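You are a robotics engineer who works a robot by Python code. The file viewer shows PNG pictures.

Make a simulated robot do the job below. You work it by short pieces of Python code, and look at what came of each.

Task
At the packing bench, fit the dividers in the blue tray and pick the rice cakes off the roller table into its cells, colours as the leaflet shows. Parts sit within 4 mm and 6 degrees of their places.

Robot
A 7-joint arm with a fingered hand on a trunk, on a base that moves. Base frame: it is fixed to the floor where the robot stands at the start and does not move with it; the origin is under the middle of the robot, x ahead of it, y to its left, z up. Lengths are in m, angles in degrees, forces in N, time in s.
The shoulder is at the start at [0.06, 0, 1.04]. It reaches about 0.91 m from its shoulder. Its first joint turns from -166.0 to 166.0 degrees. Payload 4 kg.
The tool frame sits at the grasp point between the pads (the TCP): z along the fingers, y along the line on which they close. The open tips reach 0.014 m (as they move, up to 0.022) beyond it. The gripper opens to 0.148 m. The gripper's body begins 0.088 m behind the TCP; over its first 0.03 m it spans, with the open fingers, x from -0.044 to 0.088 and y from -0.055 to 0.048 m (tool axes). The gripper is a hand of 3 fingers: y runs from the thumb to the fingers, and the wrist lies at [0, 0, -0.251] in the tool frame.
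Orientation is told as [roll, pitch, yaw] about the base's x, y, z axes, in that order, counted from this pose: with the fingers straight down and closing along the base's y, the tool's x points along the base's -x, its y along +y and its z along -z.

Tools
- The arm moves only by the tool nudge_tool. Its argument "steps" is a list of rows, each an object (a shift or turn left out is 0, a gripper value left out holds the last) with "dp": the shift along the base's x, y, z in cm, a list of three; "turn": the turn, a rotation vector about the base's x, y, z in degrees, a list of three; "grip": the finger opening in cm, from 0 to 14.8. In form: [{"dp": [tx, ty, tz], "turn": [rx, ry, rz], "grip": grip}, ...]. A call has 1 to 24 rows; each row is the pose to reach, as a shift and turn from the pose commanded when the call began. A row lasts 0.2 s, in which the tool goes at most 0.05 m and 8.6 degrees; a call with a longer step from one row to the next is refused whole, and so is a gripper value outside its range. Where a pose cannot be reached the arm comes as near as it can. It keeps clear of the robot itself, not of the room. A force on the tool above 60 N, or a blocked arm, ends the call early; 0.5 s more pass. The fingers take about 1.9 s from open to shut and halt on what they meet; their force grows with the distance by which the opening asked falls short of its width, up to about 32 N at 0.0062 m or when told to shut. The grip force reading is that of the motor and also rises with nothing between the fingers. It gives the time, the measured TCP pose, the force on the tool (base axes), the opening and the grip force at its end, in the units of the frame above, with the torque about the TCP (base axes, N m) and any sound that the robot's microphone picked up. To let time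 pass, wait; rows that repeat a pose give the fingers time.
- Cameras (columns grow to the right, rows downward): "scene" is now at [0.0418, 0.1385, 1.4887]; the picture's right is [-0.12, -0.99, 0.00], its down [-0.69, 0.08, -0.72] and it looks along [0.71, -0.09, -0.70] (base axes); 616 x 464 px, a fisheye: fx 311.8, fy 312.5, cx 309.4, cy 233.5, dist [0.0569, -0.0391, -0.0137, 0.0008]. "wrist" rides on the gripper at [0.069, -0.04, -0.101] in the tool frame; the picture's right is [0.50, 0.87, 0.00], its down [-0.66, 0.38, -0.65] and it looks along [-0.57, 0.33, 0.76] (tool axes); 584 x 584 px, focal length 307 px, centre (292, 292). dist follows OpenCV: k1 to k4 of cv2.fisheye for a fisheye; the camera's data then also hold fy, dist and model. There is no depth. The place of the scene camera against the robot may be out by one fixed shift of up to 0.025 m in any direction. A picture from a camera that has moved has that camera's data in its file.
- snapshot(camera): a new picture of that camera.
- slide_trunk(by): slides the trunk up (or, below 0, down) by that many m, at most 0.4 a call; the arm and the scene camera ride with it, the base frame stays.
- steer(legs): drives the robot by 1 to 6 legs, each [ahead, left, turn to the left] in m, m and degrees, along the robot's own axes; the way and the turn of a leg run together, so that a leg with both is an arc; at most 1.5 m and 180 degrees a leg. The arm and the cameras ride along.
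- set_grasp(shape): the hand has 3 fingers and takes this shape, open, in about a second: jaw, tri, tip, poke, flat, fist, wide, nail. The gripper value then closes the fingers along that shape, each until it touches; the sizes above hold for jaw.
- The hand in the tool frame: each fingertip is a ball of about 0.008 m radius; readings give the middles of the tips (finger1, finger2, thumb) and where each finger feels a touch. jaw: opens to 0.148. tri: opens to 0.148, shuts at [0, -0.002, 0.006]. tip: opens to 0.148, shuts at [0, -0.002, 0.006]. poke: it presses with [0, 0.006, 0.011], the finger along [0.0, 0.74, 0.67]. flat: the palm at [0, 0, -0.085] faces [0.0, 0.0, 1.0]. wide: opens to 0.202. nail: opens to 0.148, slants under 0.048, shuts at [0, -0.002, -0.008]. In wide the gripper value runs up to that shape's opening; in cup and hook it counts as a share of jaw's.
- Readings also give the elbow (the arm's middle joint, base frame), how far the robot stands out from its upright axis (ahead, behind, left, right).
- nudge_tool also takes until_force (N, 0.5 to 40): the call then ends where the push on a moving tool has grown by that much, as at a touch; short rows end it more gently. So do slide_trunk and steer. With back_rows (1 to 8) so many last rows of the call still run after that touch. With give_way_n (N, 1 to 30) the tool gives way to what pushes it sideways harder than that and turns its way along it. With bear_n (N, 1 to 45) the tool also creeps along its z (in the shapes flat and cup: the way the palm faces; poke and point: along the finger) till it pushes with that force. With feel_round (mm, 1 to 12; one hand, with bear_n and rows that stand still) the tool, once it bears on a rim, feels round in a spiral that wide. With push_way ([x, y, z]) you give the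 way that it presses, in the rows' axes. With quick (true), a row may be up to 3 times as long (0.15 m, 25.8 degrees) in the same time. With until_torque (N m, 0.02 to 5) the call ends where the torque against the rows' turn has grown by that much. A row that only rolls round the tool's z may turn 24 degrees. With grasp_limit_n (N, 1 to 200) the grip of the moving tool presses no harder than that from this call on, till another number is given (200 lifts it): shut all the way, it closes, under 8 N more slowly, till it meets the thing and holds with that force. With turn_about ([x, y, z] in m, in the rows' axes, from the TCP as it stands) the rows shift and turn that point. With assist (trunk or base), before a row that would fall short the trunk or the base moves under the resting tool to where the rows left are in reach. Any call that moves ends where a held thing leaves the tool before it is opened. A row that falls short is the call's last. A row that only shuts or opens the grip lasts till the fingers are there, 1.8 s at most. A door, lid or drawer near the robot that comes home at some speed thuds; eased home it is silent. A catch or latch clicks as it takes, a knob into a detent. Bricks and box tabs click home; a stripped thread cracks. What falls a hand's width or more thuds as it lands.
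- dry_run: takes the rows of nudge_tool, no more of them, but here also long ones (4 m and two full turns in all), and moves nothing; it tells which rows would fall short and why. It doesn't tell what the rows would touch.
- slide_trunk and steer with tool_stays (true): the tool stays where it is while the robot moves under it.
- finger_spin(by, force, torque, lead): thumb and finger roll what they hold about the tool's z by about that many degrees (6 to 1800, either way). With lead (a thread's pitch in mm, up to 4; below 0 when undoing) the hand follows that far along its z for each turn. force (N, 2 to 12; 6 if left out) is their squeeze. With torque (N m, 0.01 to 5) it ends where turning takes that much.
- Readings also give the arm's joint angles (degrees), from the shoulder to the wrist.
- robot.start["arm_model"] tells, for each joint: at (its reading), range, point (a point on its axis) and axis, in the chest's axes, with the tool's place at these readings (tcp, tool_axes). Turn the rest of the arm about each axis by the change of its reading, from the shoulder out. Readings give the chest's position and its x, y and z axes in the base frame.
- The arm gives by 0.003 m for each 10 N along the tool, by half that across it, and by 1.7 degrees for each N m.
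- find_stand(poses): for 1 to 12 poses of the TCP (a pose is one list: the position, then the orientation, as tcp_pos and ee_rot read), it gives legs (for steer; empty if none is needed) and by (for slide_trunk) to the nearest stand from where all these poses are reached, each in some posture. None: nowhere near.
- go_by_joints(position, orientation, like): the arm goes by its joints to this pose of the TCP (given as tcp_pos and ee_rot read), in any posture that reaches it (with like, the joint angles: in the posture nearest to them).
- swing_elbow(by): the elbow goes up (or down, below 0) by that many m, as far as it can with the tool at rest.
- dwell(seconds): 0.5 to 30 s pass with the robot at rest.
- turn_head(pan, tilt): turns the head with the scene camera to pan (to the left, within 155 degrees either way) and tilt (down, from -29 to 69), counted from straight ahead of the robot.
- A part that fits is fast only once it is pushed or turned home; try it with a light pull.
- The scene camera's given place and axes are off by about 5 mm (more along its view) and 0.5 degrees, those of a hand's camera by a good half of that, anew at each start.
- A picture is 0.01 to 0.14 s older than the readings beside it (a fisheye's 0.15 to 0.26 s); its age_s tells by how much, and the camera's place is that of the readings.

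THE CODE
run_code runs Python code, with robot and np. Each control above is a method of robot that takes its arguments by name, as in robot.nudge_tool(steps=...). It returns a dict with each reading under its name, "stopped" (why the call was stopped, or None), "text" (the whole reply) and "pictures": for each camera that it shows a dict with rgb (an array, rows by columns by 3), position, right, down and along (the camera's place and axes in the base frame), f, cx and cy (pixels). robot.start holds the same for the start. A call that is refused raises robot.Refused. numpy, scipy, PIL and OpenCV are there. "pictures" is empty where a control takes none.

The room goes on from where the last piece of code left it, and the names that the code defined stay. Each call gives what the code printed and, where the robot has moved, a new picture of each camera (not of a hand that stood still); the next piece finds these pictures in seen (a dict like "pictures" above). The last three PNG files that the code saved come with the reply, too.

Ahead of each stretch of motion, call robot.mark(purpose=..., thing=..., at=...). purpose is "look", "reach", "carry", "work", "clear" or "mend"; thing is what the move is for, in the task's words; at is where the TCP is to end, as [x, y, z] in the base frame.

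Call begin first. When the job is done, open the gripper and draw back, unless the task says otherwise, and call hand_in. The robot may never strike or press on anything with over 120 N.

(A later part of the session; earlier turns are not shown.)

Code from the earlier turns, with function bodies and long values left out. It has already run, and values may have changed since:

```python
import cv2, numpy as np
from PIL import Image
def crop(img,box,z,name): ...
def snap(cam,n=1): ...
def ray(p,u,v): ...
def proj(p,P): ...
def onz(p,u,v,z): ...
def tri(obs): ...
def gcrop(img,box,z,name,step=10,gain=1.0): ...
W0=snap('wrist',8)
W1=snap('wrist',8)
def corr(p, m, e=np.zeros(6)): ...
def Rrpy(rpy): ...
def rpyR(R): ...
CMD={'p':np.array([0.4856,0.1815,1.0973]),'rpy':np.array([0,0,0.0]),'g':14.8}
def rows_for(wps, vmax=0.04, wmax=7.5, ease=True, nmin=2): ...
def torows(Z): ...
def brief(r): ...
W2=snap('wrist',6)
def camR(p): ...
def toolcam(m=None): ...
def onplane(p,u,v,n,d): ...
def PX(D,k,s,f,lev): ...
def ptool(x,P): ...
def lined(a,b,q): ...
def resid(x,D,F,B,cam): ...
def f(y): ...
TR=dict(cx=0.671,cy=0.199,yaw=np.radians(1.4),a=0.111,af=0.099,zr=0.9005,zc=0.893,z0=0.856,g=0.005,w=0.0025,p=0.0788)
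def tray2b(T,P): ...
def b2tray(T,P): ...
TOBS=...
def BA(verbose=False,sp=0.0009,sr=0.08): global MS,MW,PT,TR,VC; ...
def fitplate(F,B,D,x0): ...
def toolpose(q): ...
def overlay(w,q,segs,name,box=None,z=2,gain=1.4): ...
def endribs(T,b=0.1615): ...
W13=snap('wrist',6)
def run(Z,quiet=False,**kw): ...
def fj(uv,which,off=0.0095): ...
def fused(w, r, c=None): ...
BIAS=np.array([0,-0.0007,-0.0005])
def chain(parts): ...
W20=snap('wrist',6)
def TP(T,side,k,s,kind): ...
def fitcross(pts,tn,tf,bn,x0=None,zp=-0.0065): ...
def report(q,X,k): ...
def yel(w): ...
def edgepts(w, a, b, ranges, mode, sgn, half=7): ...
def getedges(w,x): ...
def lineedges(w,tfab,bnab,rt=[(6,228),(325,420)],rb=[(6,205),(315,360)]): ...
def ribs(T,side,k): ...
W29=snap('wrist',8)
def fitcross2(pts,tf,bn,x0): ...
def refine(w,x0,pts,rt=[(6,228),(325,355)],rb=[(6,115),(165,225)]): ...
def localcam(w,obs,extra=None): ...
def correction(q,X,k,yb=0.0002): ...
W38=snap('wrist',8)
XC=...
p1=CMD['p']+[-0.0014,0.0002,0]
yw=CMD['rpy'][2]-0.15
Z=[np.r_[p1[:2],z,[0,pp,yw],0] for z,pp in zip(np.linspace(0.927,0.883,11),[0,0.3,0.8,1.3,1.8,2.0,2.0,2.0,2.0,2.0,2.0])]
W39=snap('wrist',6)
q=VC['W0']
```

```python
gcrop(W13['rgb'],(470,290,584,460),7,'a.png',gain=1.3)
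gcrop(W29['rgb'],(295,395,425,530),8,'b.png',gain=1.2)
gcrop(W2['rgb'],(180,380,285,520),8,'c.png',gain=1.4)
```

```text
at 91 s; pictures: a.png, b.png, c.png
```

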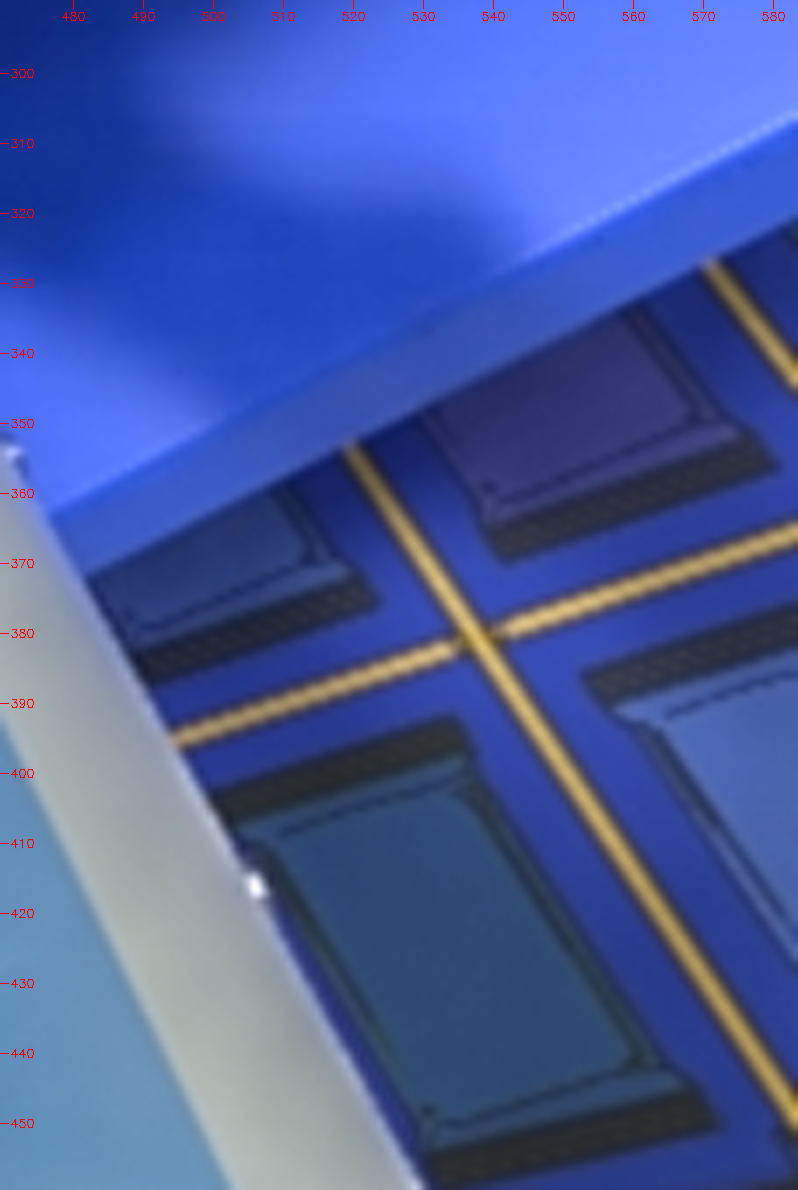

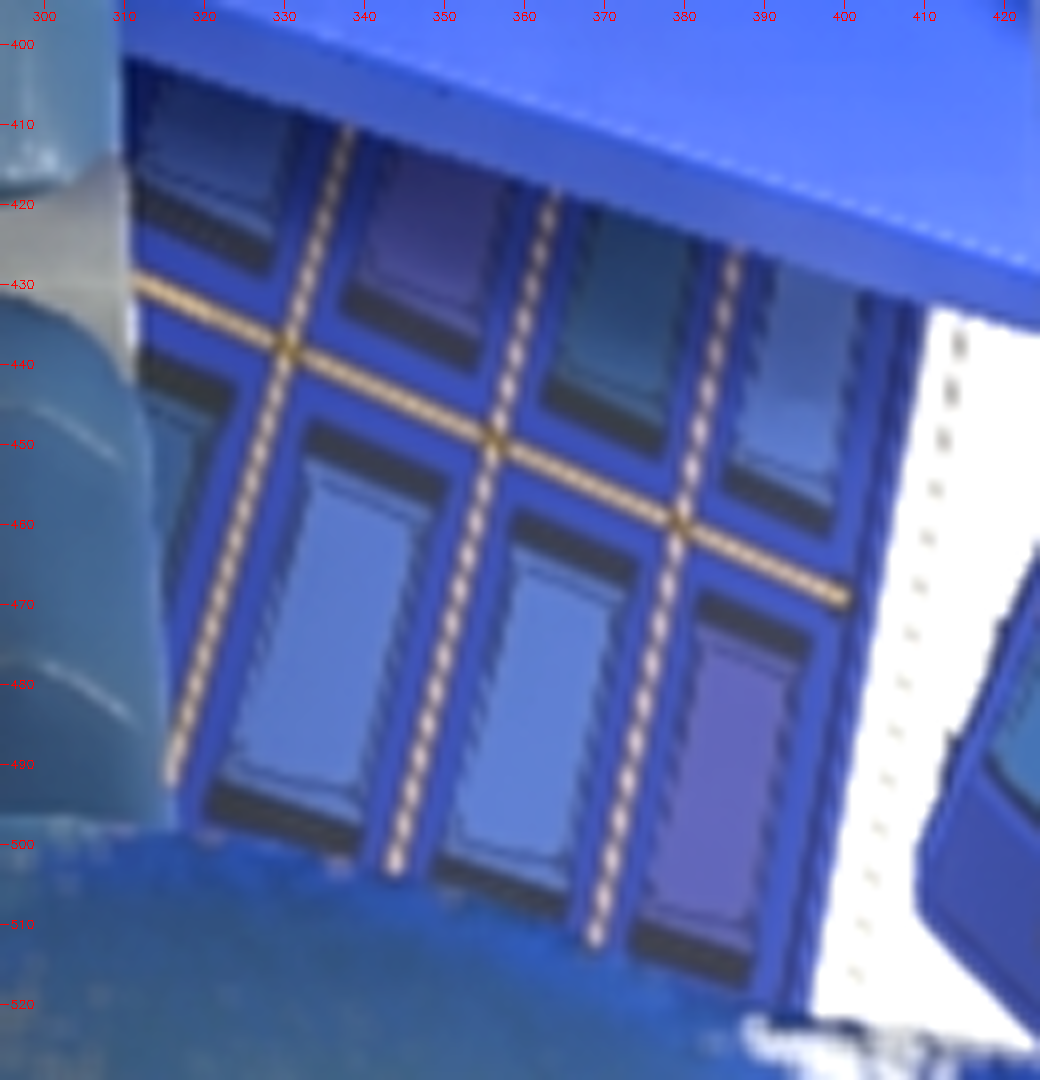

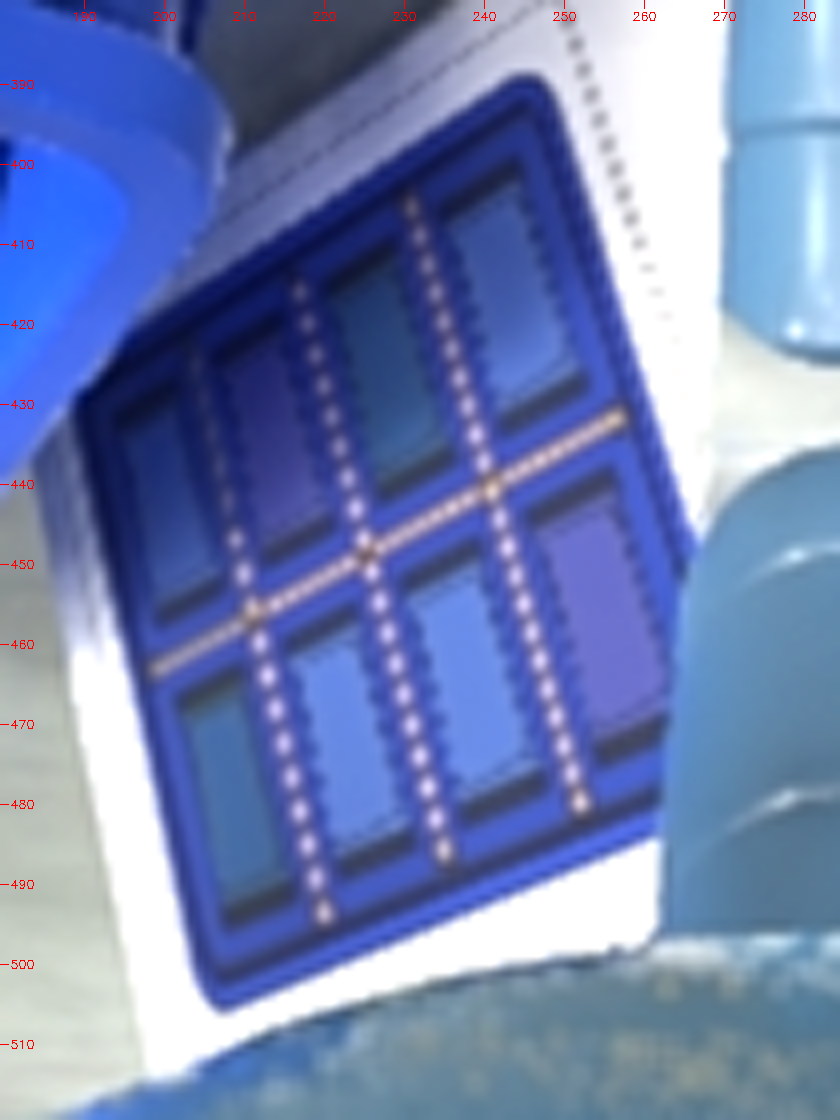

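```python
print(CMD)
print(TR)
import cv2
src=np.array([(330.5,438),(356.3,449.7),(379.5,460),(400.5,469.5),(315.5,493),(343.5,504.3),(368.5,513.3)],float)
p=0.0793
dst=np.array([(0,-p),(0,0),(0,p),(0,0.158),(0.111,-p),(0.111,0),(0.111,p)],float)
H,_=cv2.findHomography(src,dst,0)
def hp(P): return cv2.perspectiveTransform(np.array(P,float)[None],H)[0]
print(hp(src)-dst)
for c in ([(382,468),(396,474),(388,518.5),(372.7,513)],[(333.3,446.5),(350.7,454.3),(338.5,501.5),(319.5,496.5)]):
    q=hp(c); print(q.round(4), q.mean(0).round(4))
```

```text
{'p': array([0.716 , 0.2781, 0.8858]), 'rpy': array([0.    , 2.    , 0.8309]), 'g': 0.0}
{'cx': np.float64(0.6678680606618356), 'cy': np.float64(0.1960225183842051), 'yaw': np.float64(0.03149147243862095), 'a': np.float64(0.1149224323949536), 'af': np.float64(0.10323852361750585), 'zr': np.float64(0.8980564622134692), 'zc': np.float64(0.8943084139586435), 'z0': np.float64(0.854899169945875), 'g': np.float64(0.005431048510883716), 'w': np.float64(0.002524449076274218), 'p': np.float64(0.07931661051969573), 'zf': np.float64(0.8981219124228939), 'ax': np.float64(0.10780602214089705), 'b': np.float64(0.16270897223653827)}
[[ 0.0007 -0.0007]
 [ 0.0004  0.0008]
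 [-0.0003  0.0005]
 [-0.0007 -0.0006]
 [-0.0016 -0.0004]
 [ 0.0007  0.0009]
 [ 0.0008 -0.0005]]
[[0.0138 0.0931]
 [0.0132 0.1443]
 [0.1085 0.1436]
 [0.1085 0.0915]] [0.061  0.1181]
[[ 0.0143 -0.0663]
 [ 0.0144 -0.0124]
 [ 0.1099 -0.0146]
 [ 0.1129 -0.0674]] [ 0.0629 -0.0402]
at 91 s; pictures: none, as the robot has not moved
```

```python
gcrop(W29['rgb'],(260,350,440,550),5,'a.png',10,1.3)
Image.fromarray(W0['rgb']).save('b.png')
Sx=snap('scene',4); gcrop(Sx['rgb'],(200,100,616,400),3,'c.png',20,1.1)
```

```text
at 91 s; pictures: a.png, b.png, c.png
```

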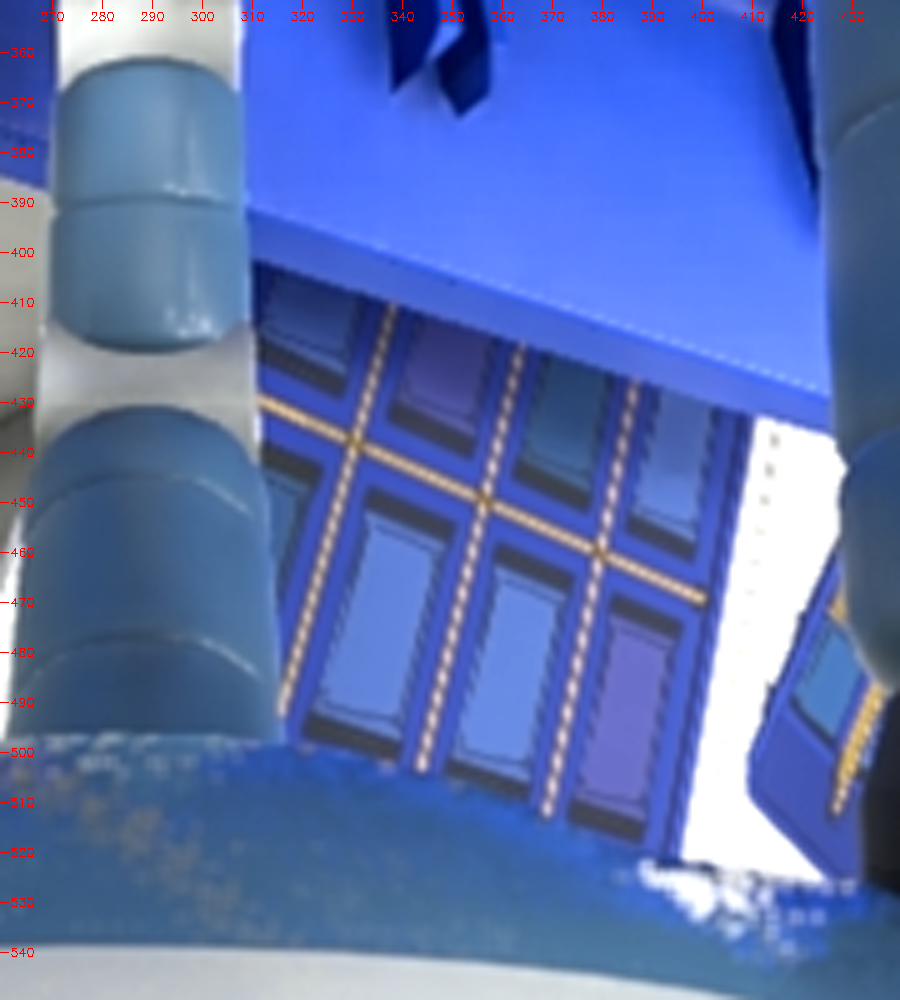

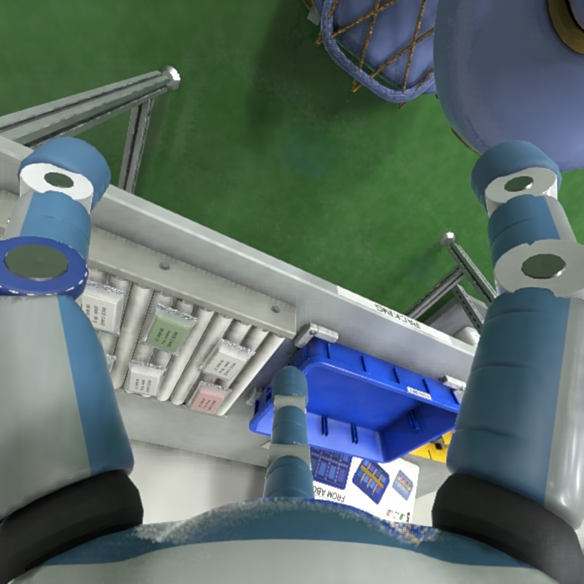

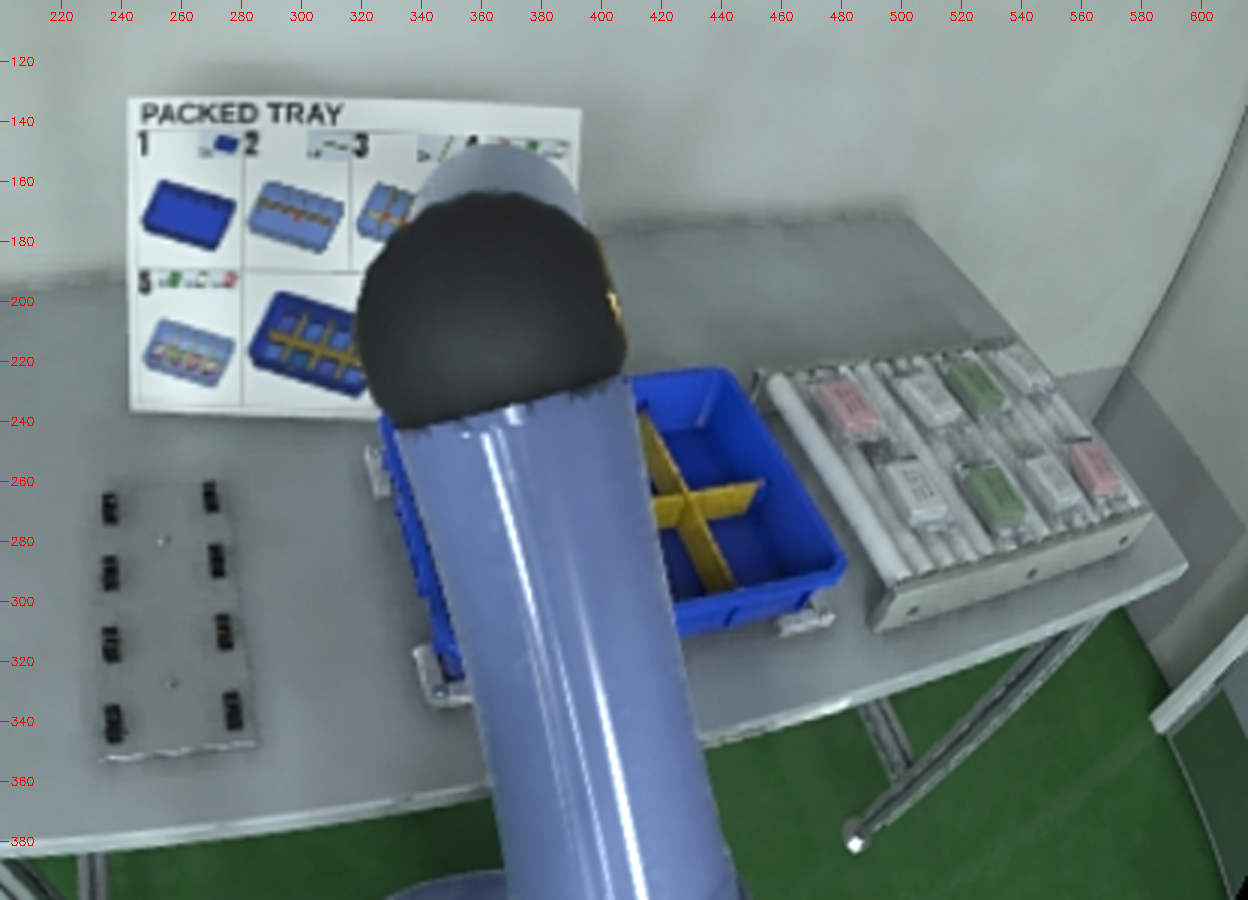

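```python
robot.mark(purpose='clear',thing='cross divider',at=[0.69,0.278,1.01])
p0=CMD['p'].copy(); o0=CMD['rpy'].copy()
Z=chain([([np.r_[p0,o0,2.6]],None),
         ([np.r_[p0+[0,0,0.008],o0,2.6],np.r_[p0+[0,0,0.027],o0,2.6]],None),
         ([([0.708,0.278,0.96],[0,1,0.5],4.5),([0.69,0.278,1.01],[0,0,0],7.5)],dict(vmax=0.035,ease=False))])
print(Z.round(4))
r=run(Z)
W40=snap('wrist',3); R40=r; C40=dict(CMD)
Image.fromarray(W40['rgb']).save('a.png')
```

```text
[[0.716  0.2781 0.8858 0.     2.     0.8309 2.6   ]
 [0.716  0.2781 0.8938 0.     2.     0.8309 2.6   ]
 [0.716  0.2781 0.9128 0.     2.     0.8309 2.6   ]
 [0.711  0.278  0.9461 0.     1.288  0.6096 3.8614]
 [0.7027 0.278  0.9788 0.     0.6173 0.3325 5.4913]
 [0.69   0.278  1.01   0.     0.     0.     7.5   ]]
time_s: 93.0
tcp_pos: [0.6895, 0.2768, 1.0091]
ee_rot: [-0.3, 0.1, 0.0]
force: [0.3, -0.4, -0.3]
torque: [-0.02, 0.0, 0.01]
width: 0.0712
grip_force: 0.0
fingertips: [[0.0383, 0.0227, 0.006], [-0.0382, 0.0225, 0.0062], [0.0, -0.0444, 0.0061]]
joint angles: [-26.4, 25.0, -44.7, 92.1, 18.1, 70.5, -111.9]
CMD {'p': array([0.69 , 0.278, 1.01 ]), 'rpy': array([0., 0., 0.]), 'g': 7.5}
at 93 s; pictures: scene, wrist, a.png
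```

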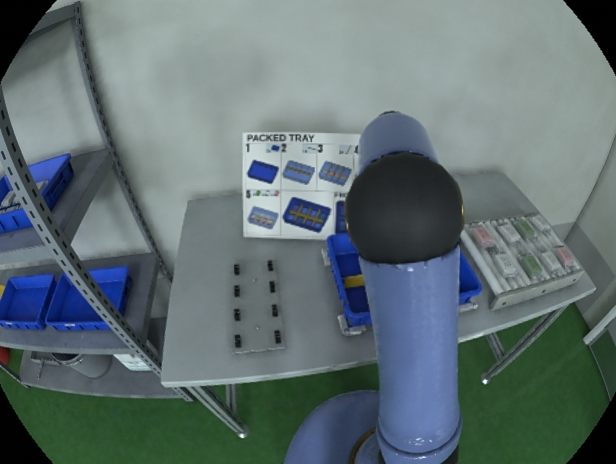

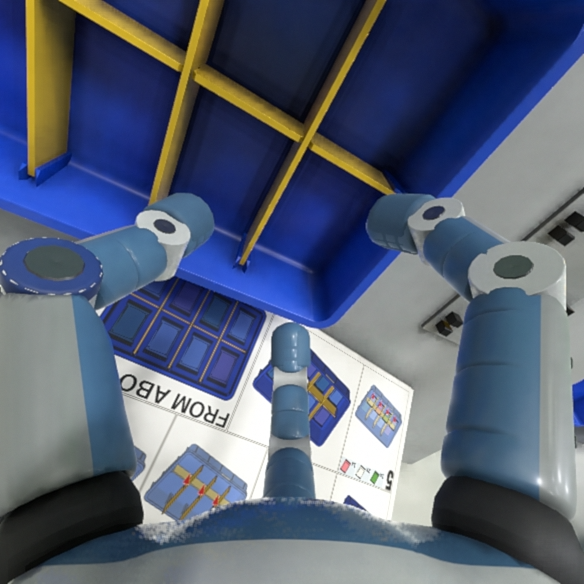

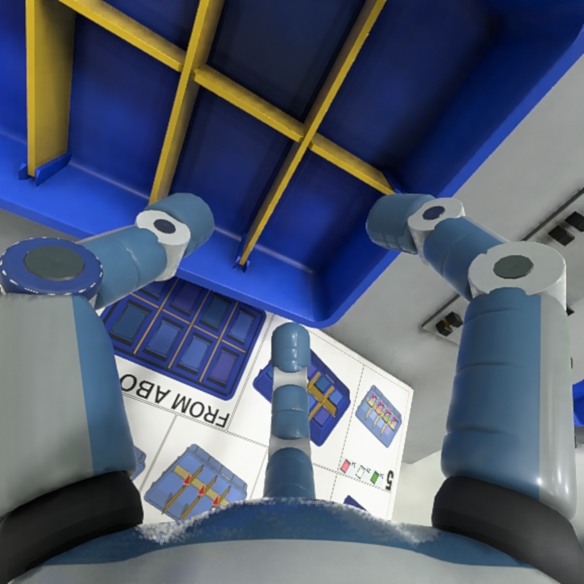

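```python
Wl=snap('wrist',8)
# rectify the leaflet's top view
src=np.array([(263,314),(233,401),(100,353),(131,263)],np.float32)
dst=np.array([(100,640),(100,100),(900,100),(900,640)],np.float32)
H=cv2.getPerspectiveTransform(src,dst)
o=cv2.warpPerspective(np.clip(Wl['f32']*1.5,0,255).astype(np.uint8),H,(1000,760),flags=cv2.INTER_CUBIC)
Image.fromarray(o).save('a.png')
gcrop(Wl['rgb'][::-1,::-1].copy(),(160,60,500,320),3,'b.png',50,1.1)
```

```text
at 93 s; pictures: a.png, b.png
```

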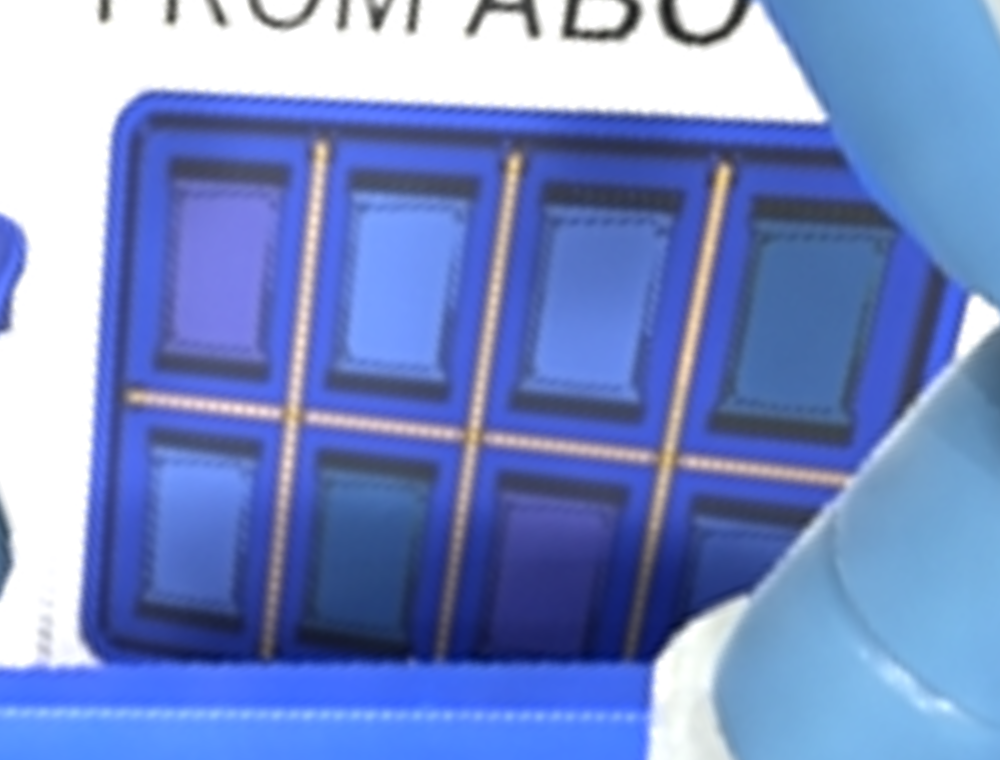

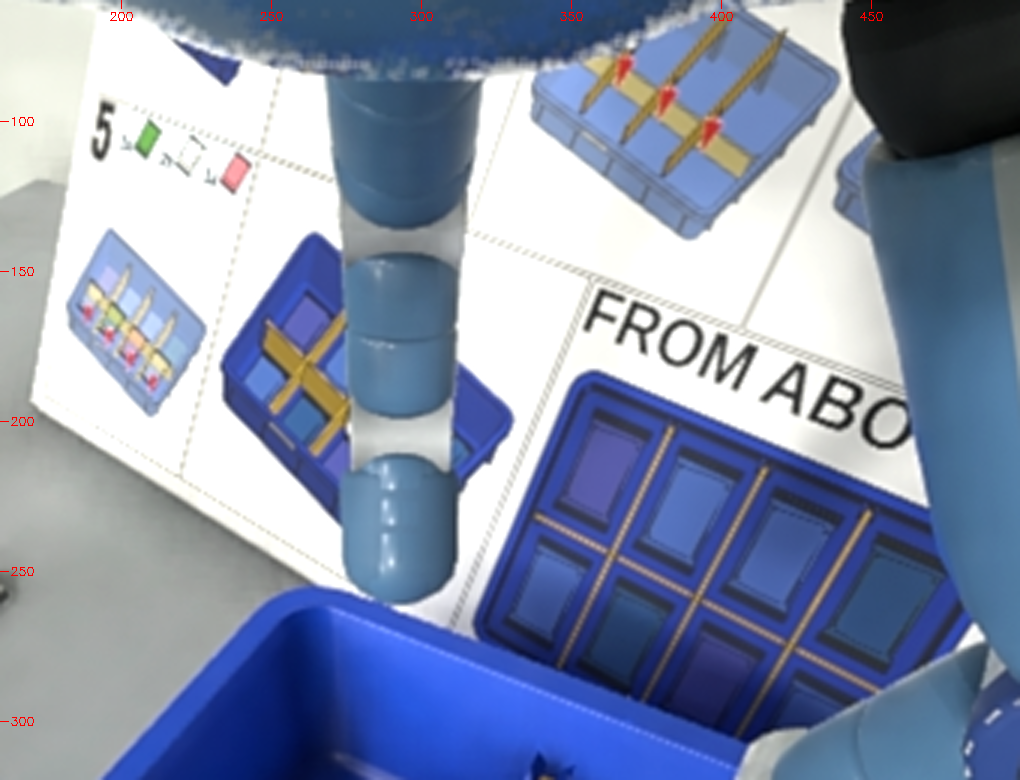

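```python
print(R40['text'])
robot.mark(purpose='reach',thing='pink rice cake',at=[0.71,-0.067,1.01])
r=robot.steer(legs=[[0.02,-0.345,0]])
print(r['text'])
W41=snap('wrist',6); R41=r; S41=snap('scene',4)
Image.fromarray(W41['rgb']).save('a.png')
print(toolpose(corr(W41,MW))[0], rpyR(toolpose(corr(W41,MW))[1]))
```

```text
time_s: 93.0
tcp_pos: [0.6895, 0.2768, 1.0091]
ee_rot: [-0.3, 0.1, 0.0]
force: [0.3, -0.4, -0.3]
torque: [-0.02, 0.0, 0.01]
width: 0.0712
grip_force: 0.0
shape: jaw
fingertips: [[0.0383, 0.0227, 0.006], [-0.0382, 0.0225, 0.0062], [0.0, -0.0444, 0.0061]]
joint angles: [-26.4, 25.0, -44.7, 92.1, 18.1, 70.5, -111.9]
elbow: [0.3907, 0.3848, 1.3319]
joints allow a turn about the tool's z of: [320.0, -70.0]
trunk travel left (down, up): [-0.476, 0.114]
robot x, y, heading: [0.1756, 0.3326, -0.1]
stands out: [0.589, 0.346, 0.326, 0.321]
chest position: [0.1737, 0.3353, 1.0411]
chest axes: [[1.0, -0.0014, -0.0004], [0.0014, 1.0, -0.0001], [0.0004, 0.0001, 1.0]]
head pan, tilt: [-7.0, 44.1]
time_s: 95.7
tcp_pos: [0.7097, -0.0712, 1.0084]
ee_rot: [-0.2, 0.2, 0.0]
force: [-0.4, 0.4, 0.0]
torque: [0.01, 0.0, 0.01]
width: 0.0742
grip_force: 0.0
shape: jaw
fingertips: [[0.0407, 0.0234, 0.0061], [-0.0394, 0.0232, 0.0055], [0.0004, -0.0443, 0.0059]]
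joint angles: [-26.2, 25.1, -44.7, 91.9, 18.2, 70.7, -111.9]
elbow: [0.4114, 0.0383, 1.3365]
trunk travel left (down, up): [-0.476, 0.114]
robot x, y, heading: [0.1873, -0.0086, -0.0]
stands out: [0.59, 0.348, 0.326, 0.31]
chest position: [0.191, -0.0122, 1.0396]
chest axes: [[1.0, -0.0015, -0.0001], [0.0015, 1.0, 0.0001], [0.0001, -0.0001, 1.0]]
head pan, tilt: [-7.0, 44.1]
[ 0.7102 -0.0698  1.0095] [-0.2372  0.0925  0.0708]
at 96 s; pictures: scene, wrist, a.png
```

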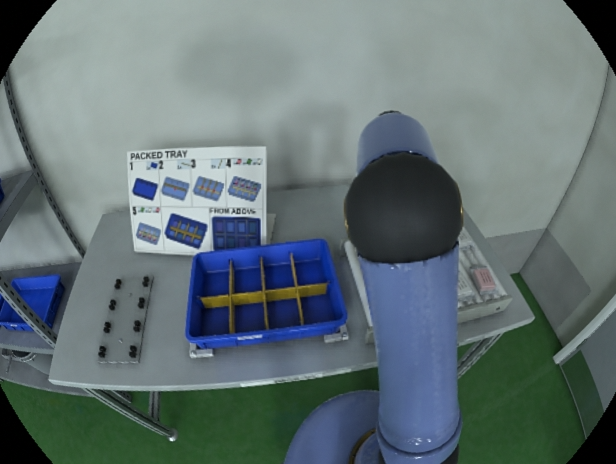

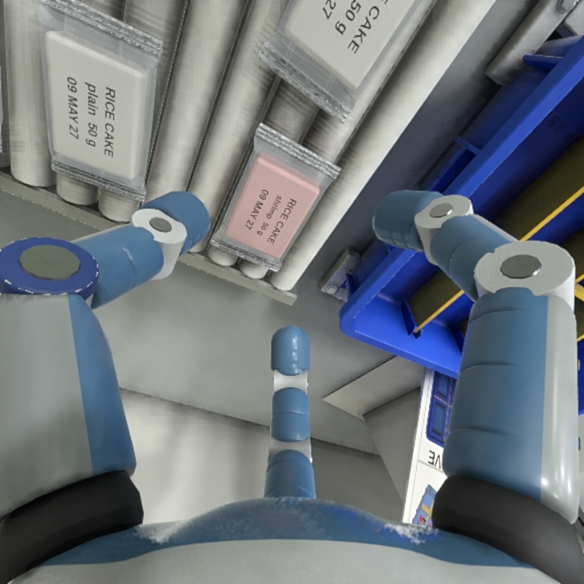

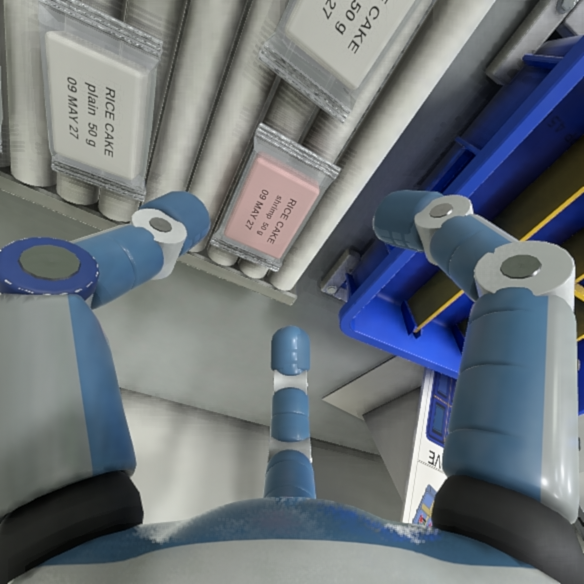

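```python
ps=[]; 
for i in range(4):
    r_=robot.snapshot(camera='wrist'); w_=r_['pictures']['wrist']; ps.append(toolpose(corr(w_,MW))[0]); print(ps[-1], r_.get('tcp_pos'))
print(BIAS)
W41=snap('wrist',10)
gcrop(W41['rgb'],(195,110,355,285),6,'a.png',10,1.2)
gcrop(W41['rgb'],(25,0,185,210),5,'b.png',10,1.2)
gcrop(W41['rgb'],(245,0,445,130),5,'c.png',10,1.2)
```

```text
[ 0.7102 -0.0698  1.0095] None
[ 0.7102 -0.0698  1.0095] None
[ 0.7102 -0.0698  1.0095] None
[ 0.7102 -0.0698  1.0095] None
[ 0.     -0.0007 -0.0005]
at 96 s; pictures: a.png, b.png, c.png
```

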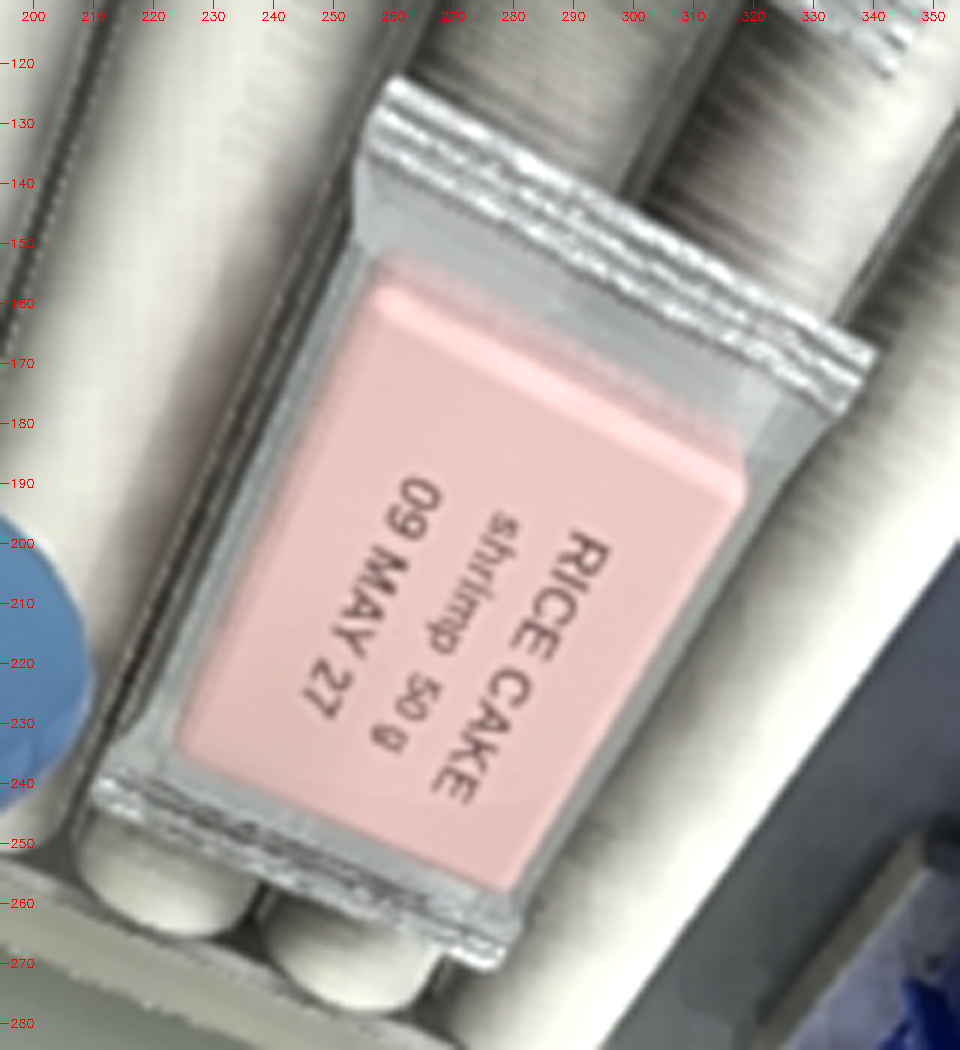

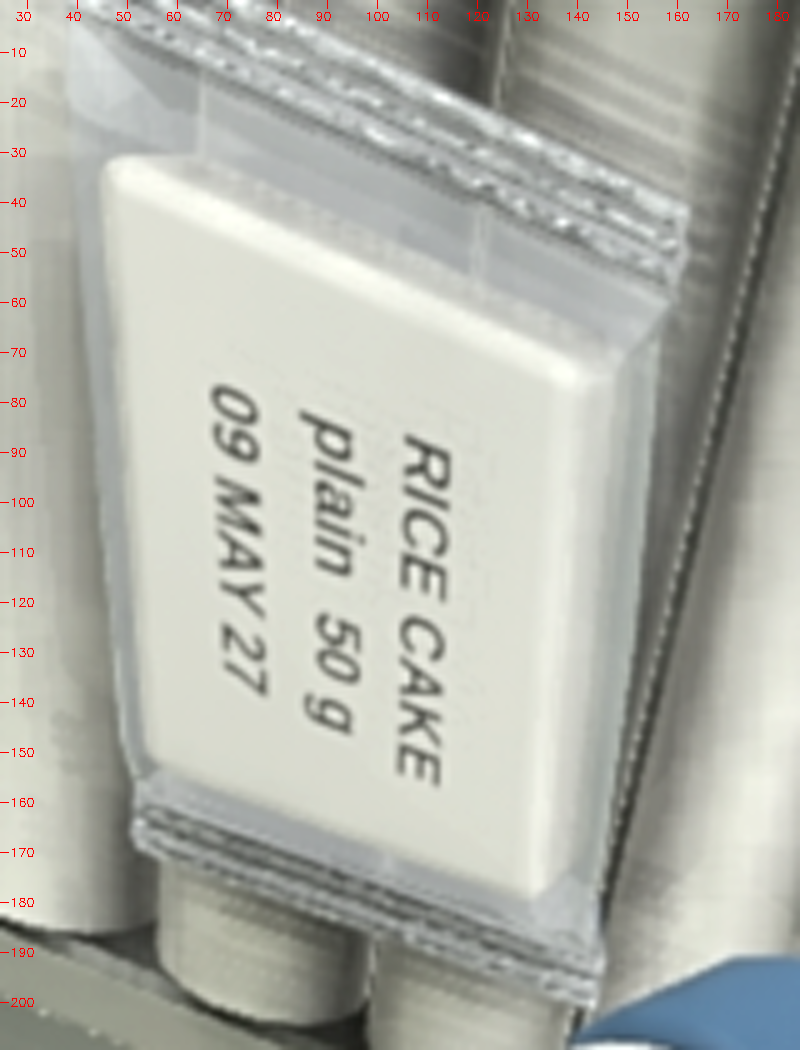

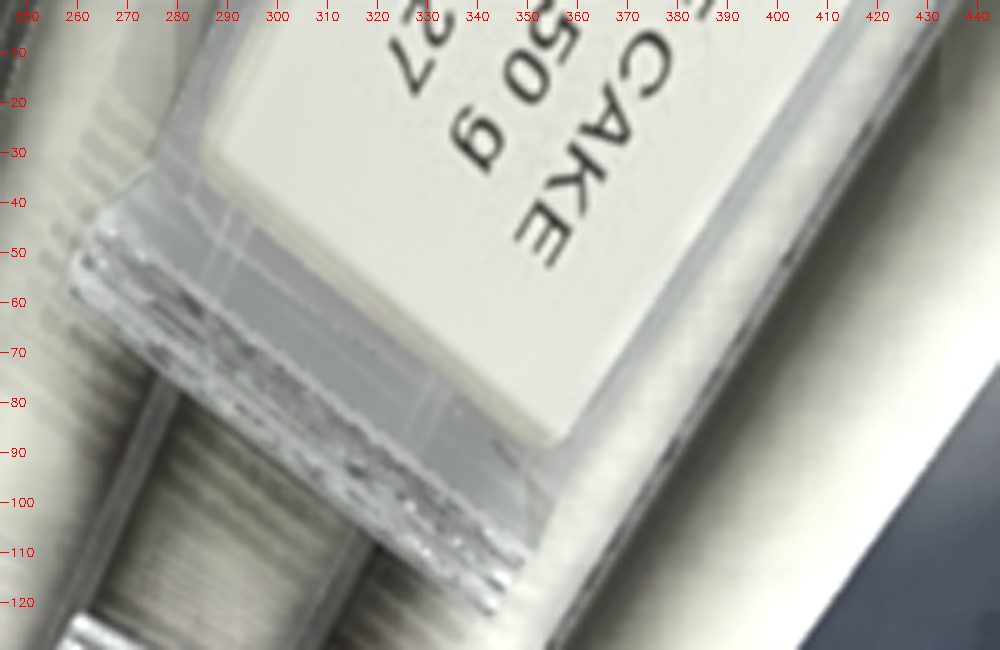

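```python
gcrop(W0['rgb'],(110,290,270,430),6,'a.png',10,1.2)
q41=corr(W41,MW); q0=corr(W0,MW)
print(q41['position'],q0['position'], list(VC.keys())[:50])
pk=[(259.5,121.5),(341.5,168),(277,271.5),(208.8,242)]
for z in (0.918,0.922,0.926):
    P=np.array([onz(q41,u,v,z) for u,v in pk]); print(z,P[:,:2].round(4).tolist(),np.linalg.norm(P-np.roll(P,-1,0),axis=1).round(4),P.mean(0))
```

```text
[ 0.6415 -0.1086  1.1107] [ 0.2455 -0.1932  1.1985] ['S0', 'W0', 'S1', 'W1', 'W2', 'W3', 'W5', 'W7', 'W12', 'W13', 'W14', 'W20', 'W21']
0.918 [[0.6846, -0.1056], [0.6818, -0.051], [0.7712, -0.0471], [0.7731, -0.1024]] [0.0547 0.0894 0.0553 0.0886] [ 0.7277 -0.0765  0.918 ]
0.922 [[0.6837, -0.1057], [0.681, -0.0522], [0.7685, -0.0484], [0.7704, -0.1025]] [0.0536 0.0876 0.0542 0.0868] [ 0.7259 -0.0772  0.922 ]
0.926 [[0.6828, -0.1058], [0.6801, -0.0534], [0.7658, -0.0497], [0.7677, -0.1026]] [0.0525 0.0857 0.053  0.0849] [ 0.7241 -0.0779  0.926 ]
at 96 s; pictures: a.png
```

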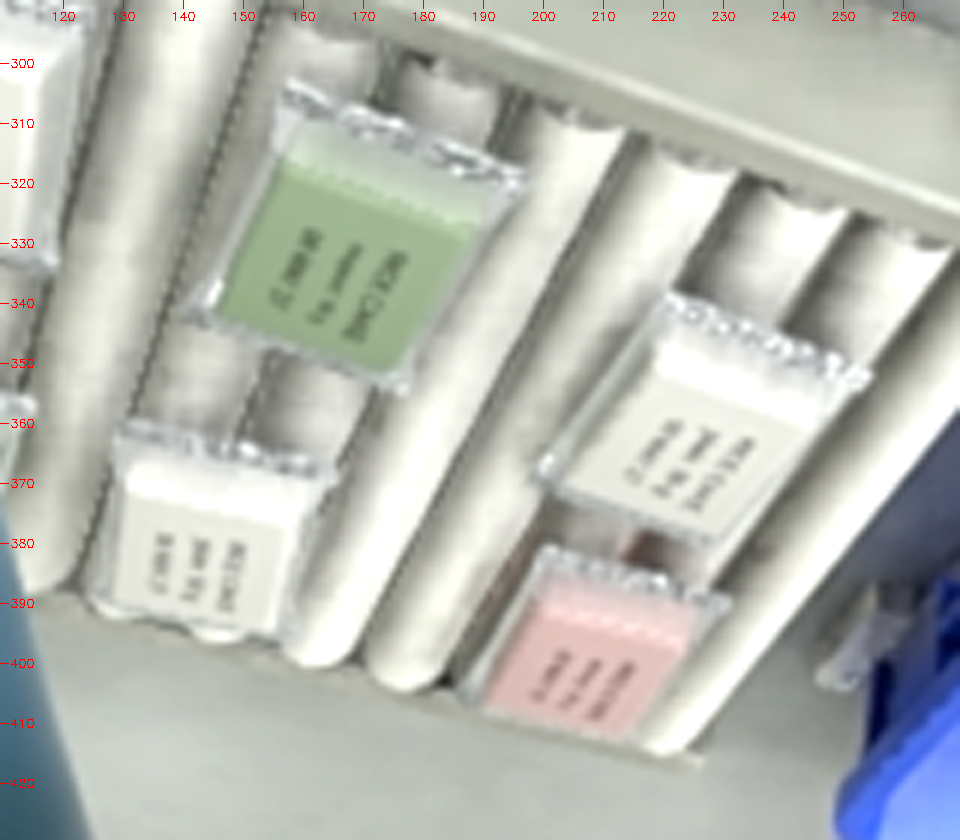

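```python
q0=VC['W0']
for n,a,b in [('pink seam -y',(259.5,121.5),(199.5,380.7)),('pink seam +y',(341.5,168),(231.5,388.7)),('pink R',(293,201),(214,401)),('pink 0',(265,192),(203.3,399)),
              ('white seam +y',(162.5,40.5),(166,366.3)),('white R',(110,89),(149,381)),('white 0',(71.5,79.5),(136.7,379.3)),('white E',(108,153),(146.8,390.5)),
              ('nw E',(352,46),(226.5,373)),('nw 7',(327,12),(214.5,369.5)),
              ('roller end',(253,278),(200,410))]:
    print(n,tri([(q41,*a),(q0,*b)]))
# rectified top view
def rect(w,q,z,x0,x1,y0,y1,res=0.0002,gain=1.2):
    xs=np.arange(x1,x0,-res); ys=np.arange(y1,y0,-res)
    X,Y=np.meshgrid(xs,ys,indexing='ij'); P=np.stack([X,Y,np.full_like(X,z)],-1)
    uv=proj(q,P.reshape(-1,3)).reshape(X.shape+(2,)).astype(np.float32)
    src=w.get('f32',w['rgb']).astype(np.float32)
    o=np.ascontiguousarray(np.clip(cv2.remap(src,uv[...,0],uv[...,1],cv2.INTER_CUBIC)*gain,0,255).astype(np.uint8))
    for x in np.arange(np.ceil(x0*100),x1*100):
        Yp=int(round((x1-x/100)/res)); cv2.line(o,(0,Yp),(10,Yp),(255,0,0),1); cv2.putText(o,'%.2f'%(x/100),(12,Yp+4),0,0.4,(255,0,0),1)
    for y in np.arange(np.ceil(y0*100),y1*100):
        Xp=int(round((y1-y/100)/res)); cv2.line(o,(Xp,0),(Xp,10),(255,0,0),1); cv2.putText(o,'%d'%(y*10),(Xp-14,22),0,0.4,(255,0,0),1)
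    return o
Image.fromarray(rect(W41,q41,0.932,0.62,0.81,-0.23,-0.01)).save('a.png')
```

```text
pink seam -y (array([ 0.6838, -0.1064,  0.9221]), [array([-1.3, -0.4]), array([0.5, 0.1])])
pink seam +y (array([ 0.6813, -0.0529,  0.921 ]), [array([-1.5, -0.8]), array([0.6, 0.3])])
pink R (array([ 0.7092, -0.07  ,  0.9338]), [array([-1.1, -0.5]), array([0.4, 0.1])])
pink 0 (array([ 0.7131, -0.087 ,  0.9333]), [array([-1.1, -0.4]), array([0.4, 0.1])])
white seam +y (array([ 0.677 , -0.1623,  0.9195]), [array([-1.4, -0.4]), array([ 0.4, -0. ])])
white R (array([ 0.7059, -0.1757,  0.9332]), [array([-1.7, -0.3]), array([ 0.5, -0.1])])
white 0 (array([ 0.7116, -0.1927,  0.9326]), [array([-2.1, -0.3]), array([ 0.6, -0.2])])
white E (array([ 0.7391, -0.1722,  0.9306]), [array([-1.2, -0.1]), array([ 0.4, -0.1])])
nw E (array([ 0.6324, -0.0823,  0.9294]), [array([1.5, 0.7]), array([-0.5, -0.2])])
nw 7 (array([ 0.6292, -0.1004,  0.9322]), [array([-1.5, -0.7]), array([0.5, 0.1])])
roller end (array([ 0.7918, -0.0649,  0.9115]), [array([-6.9, -2.8]), array([3.1, 1. ])])
at 96 s; pictures: a.png
```

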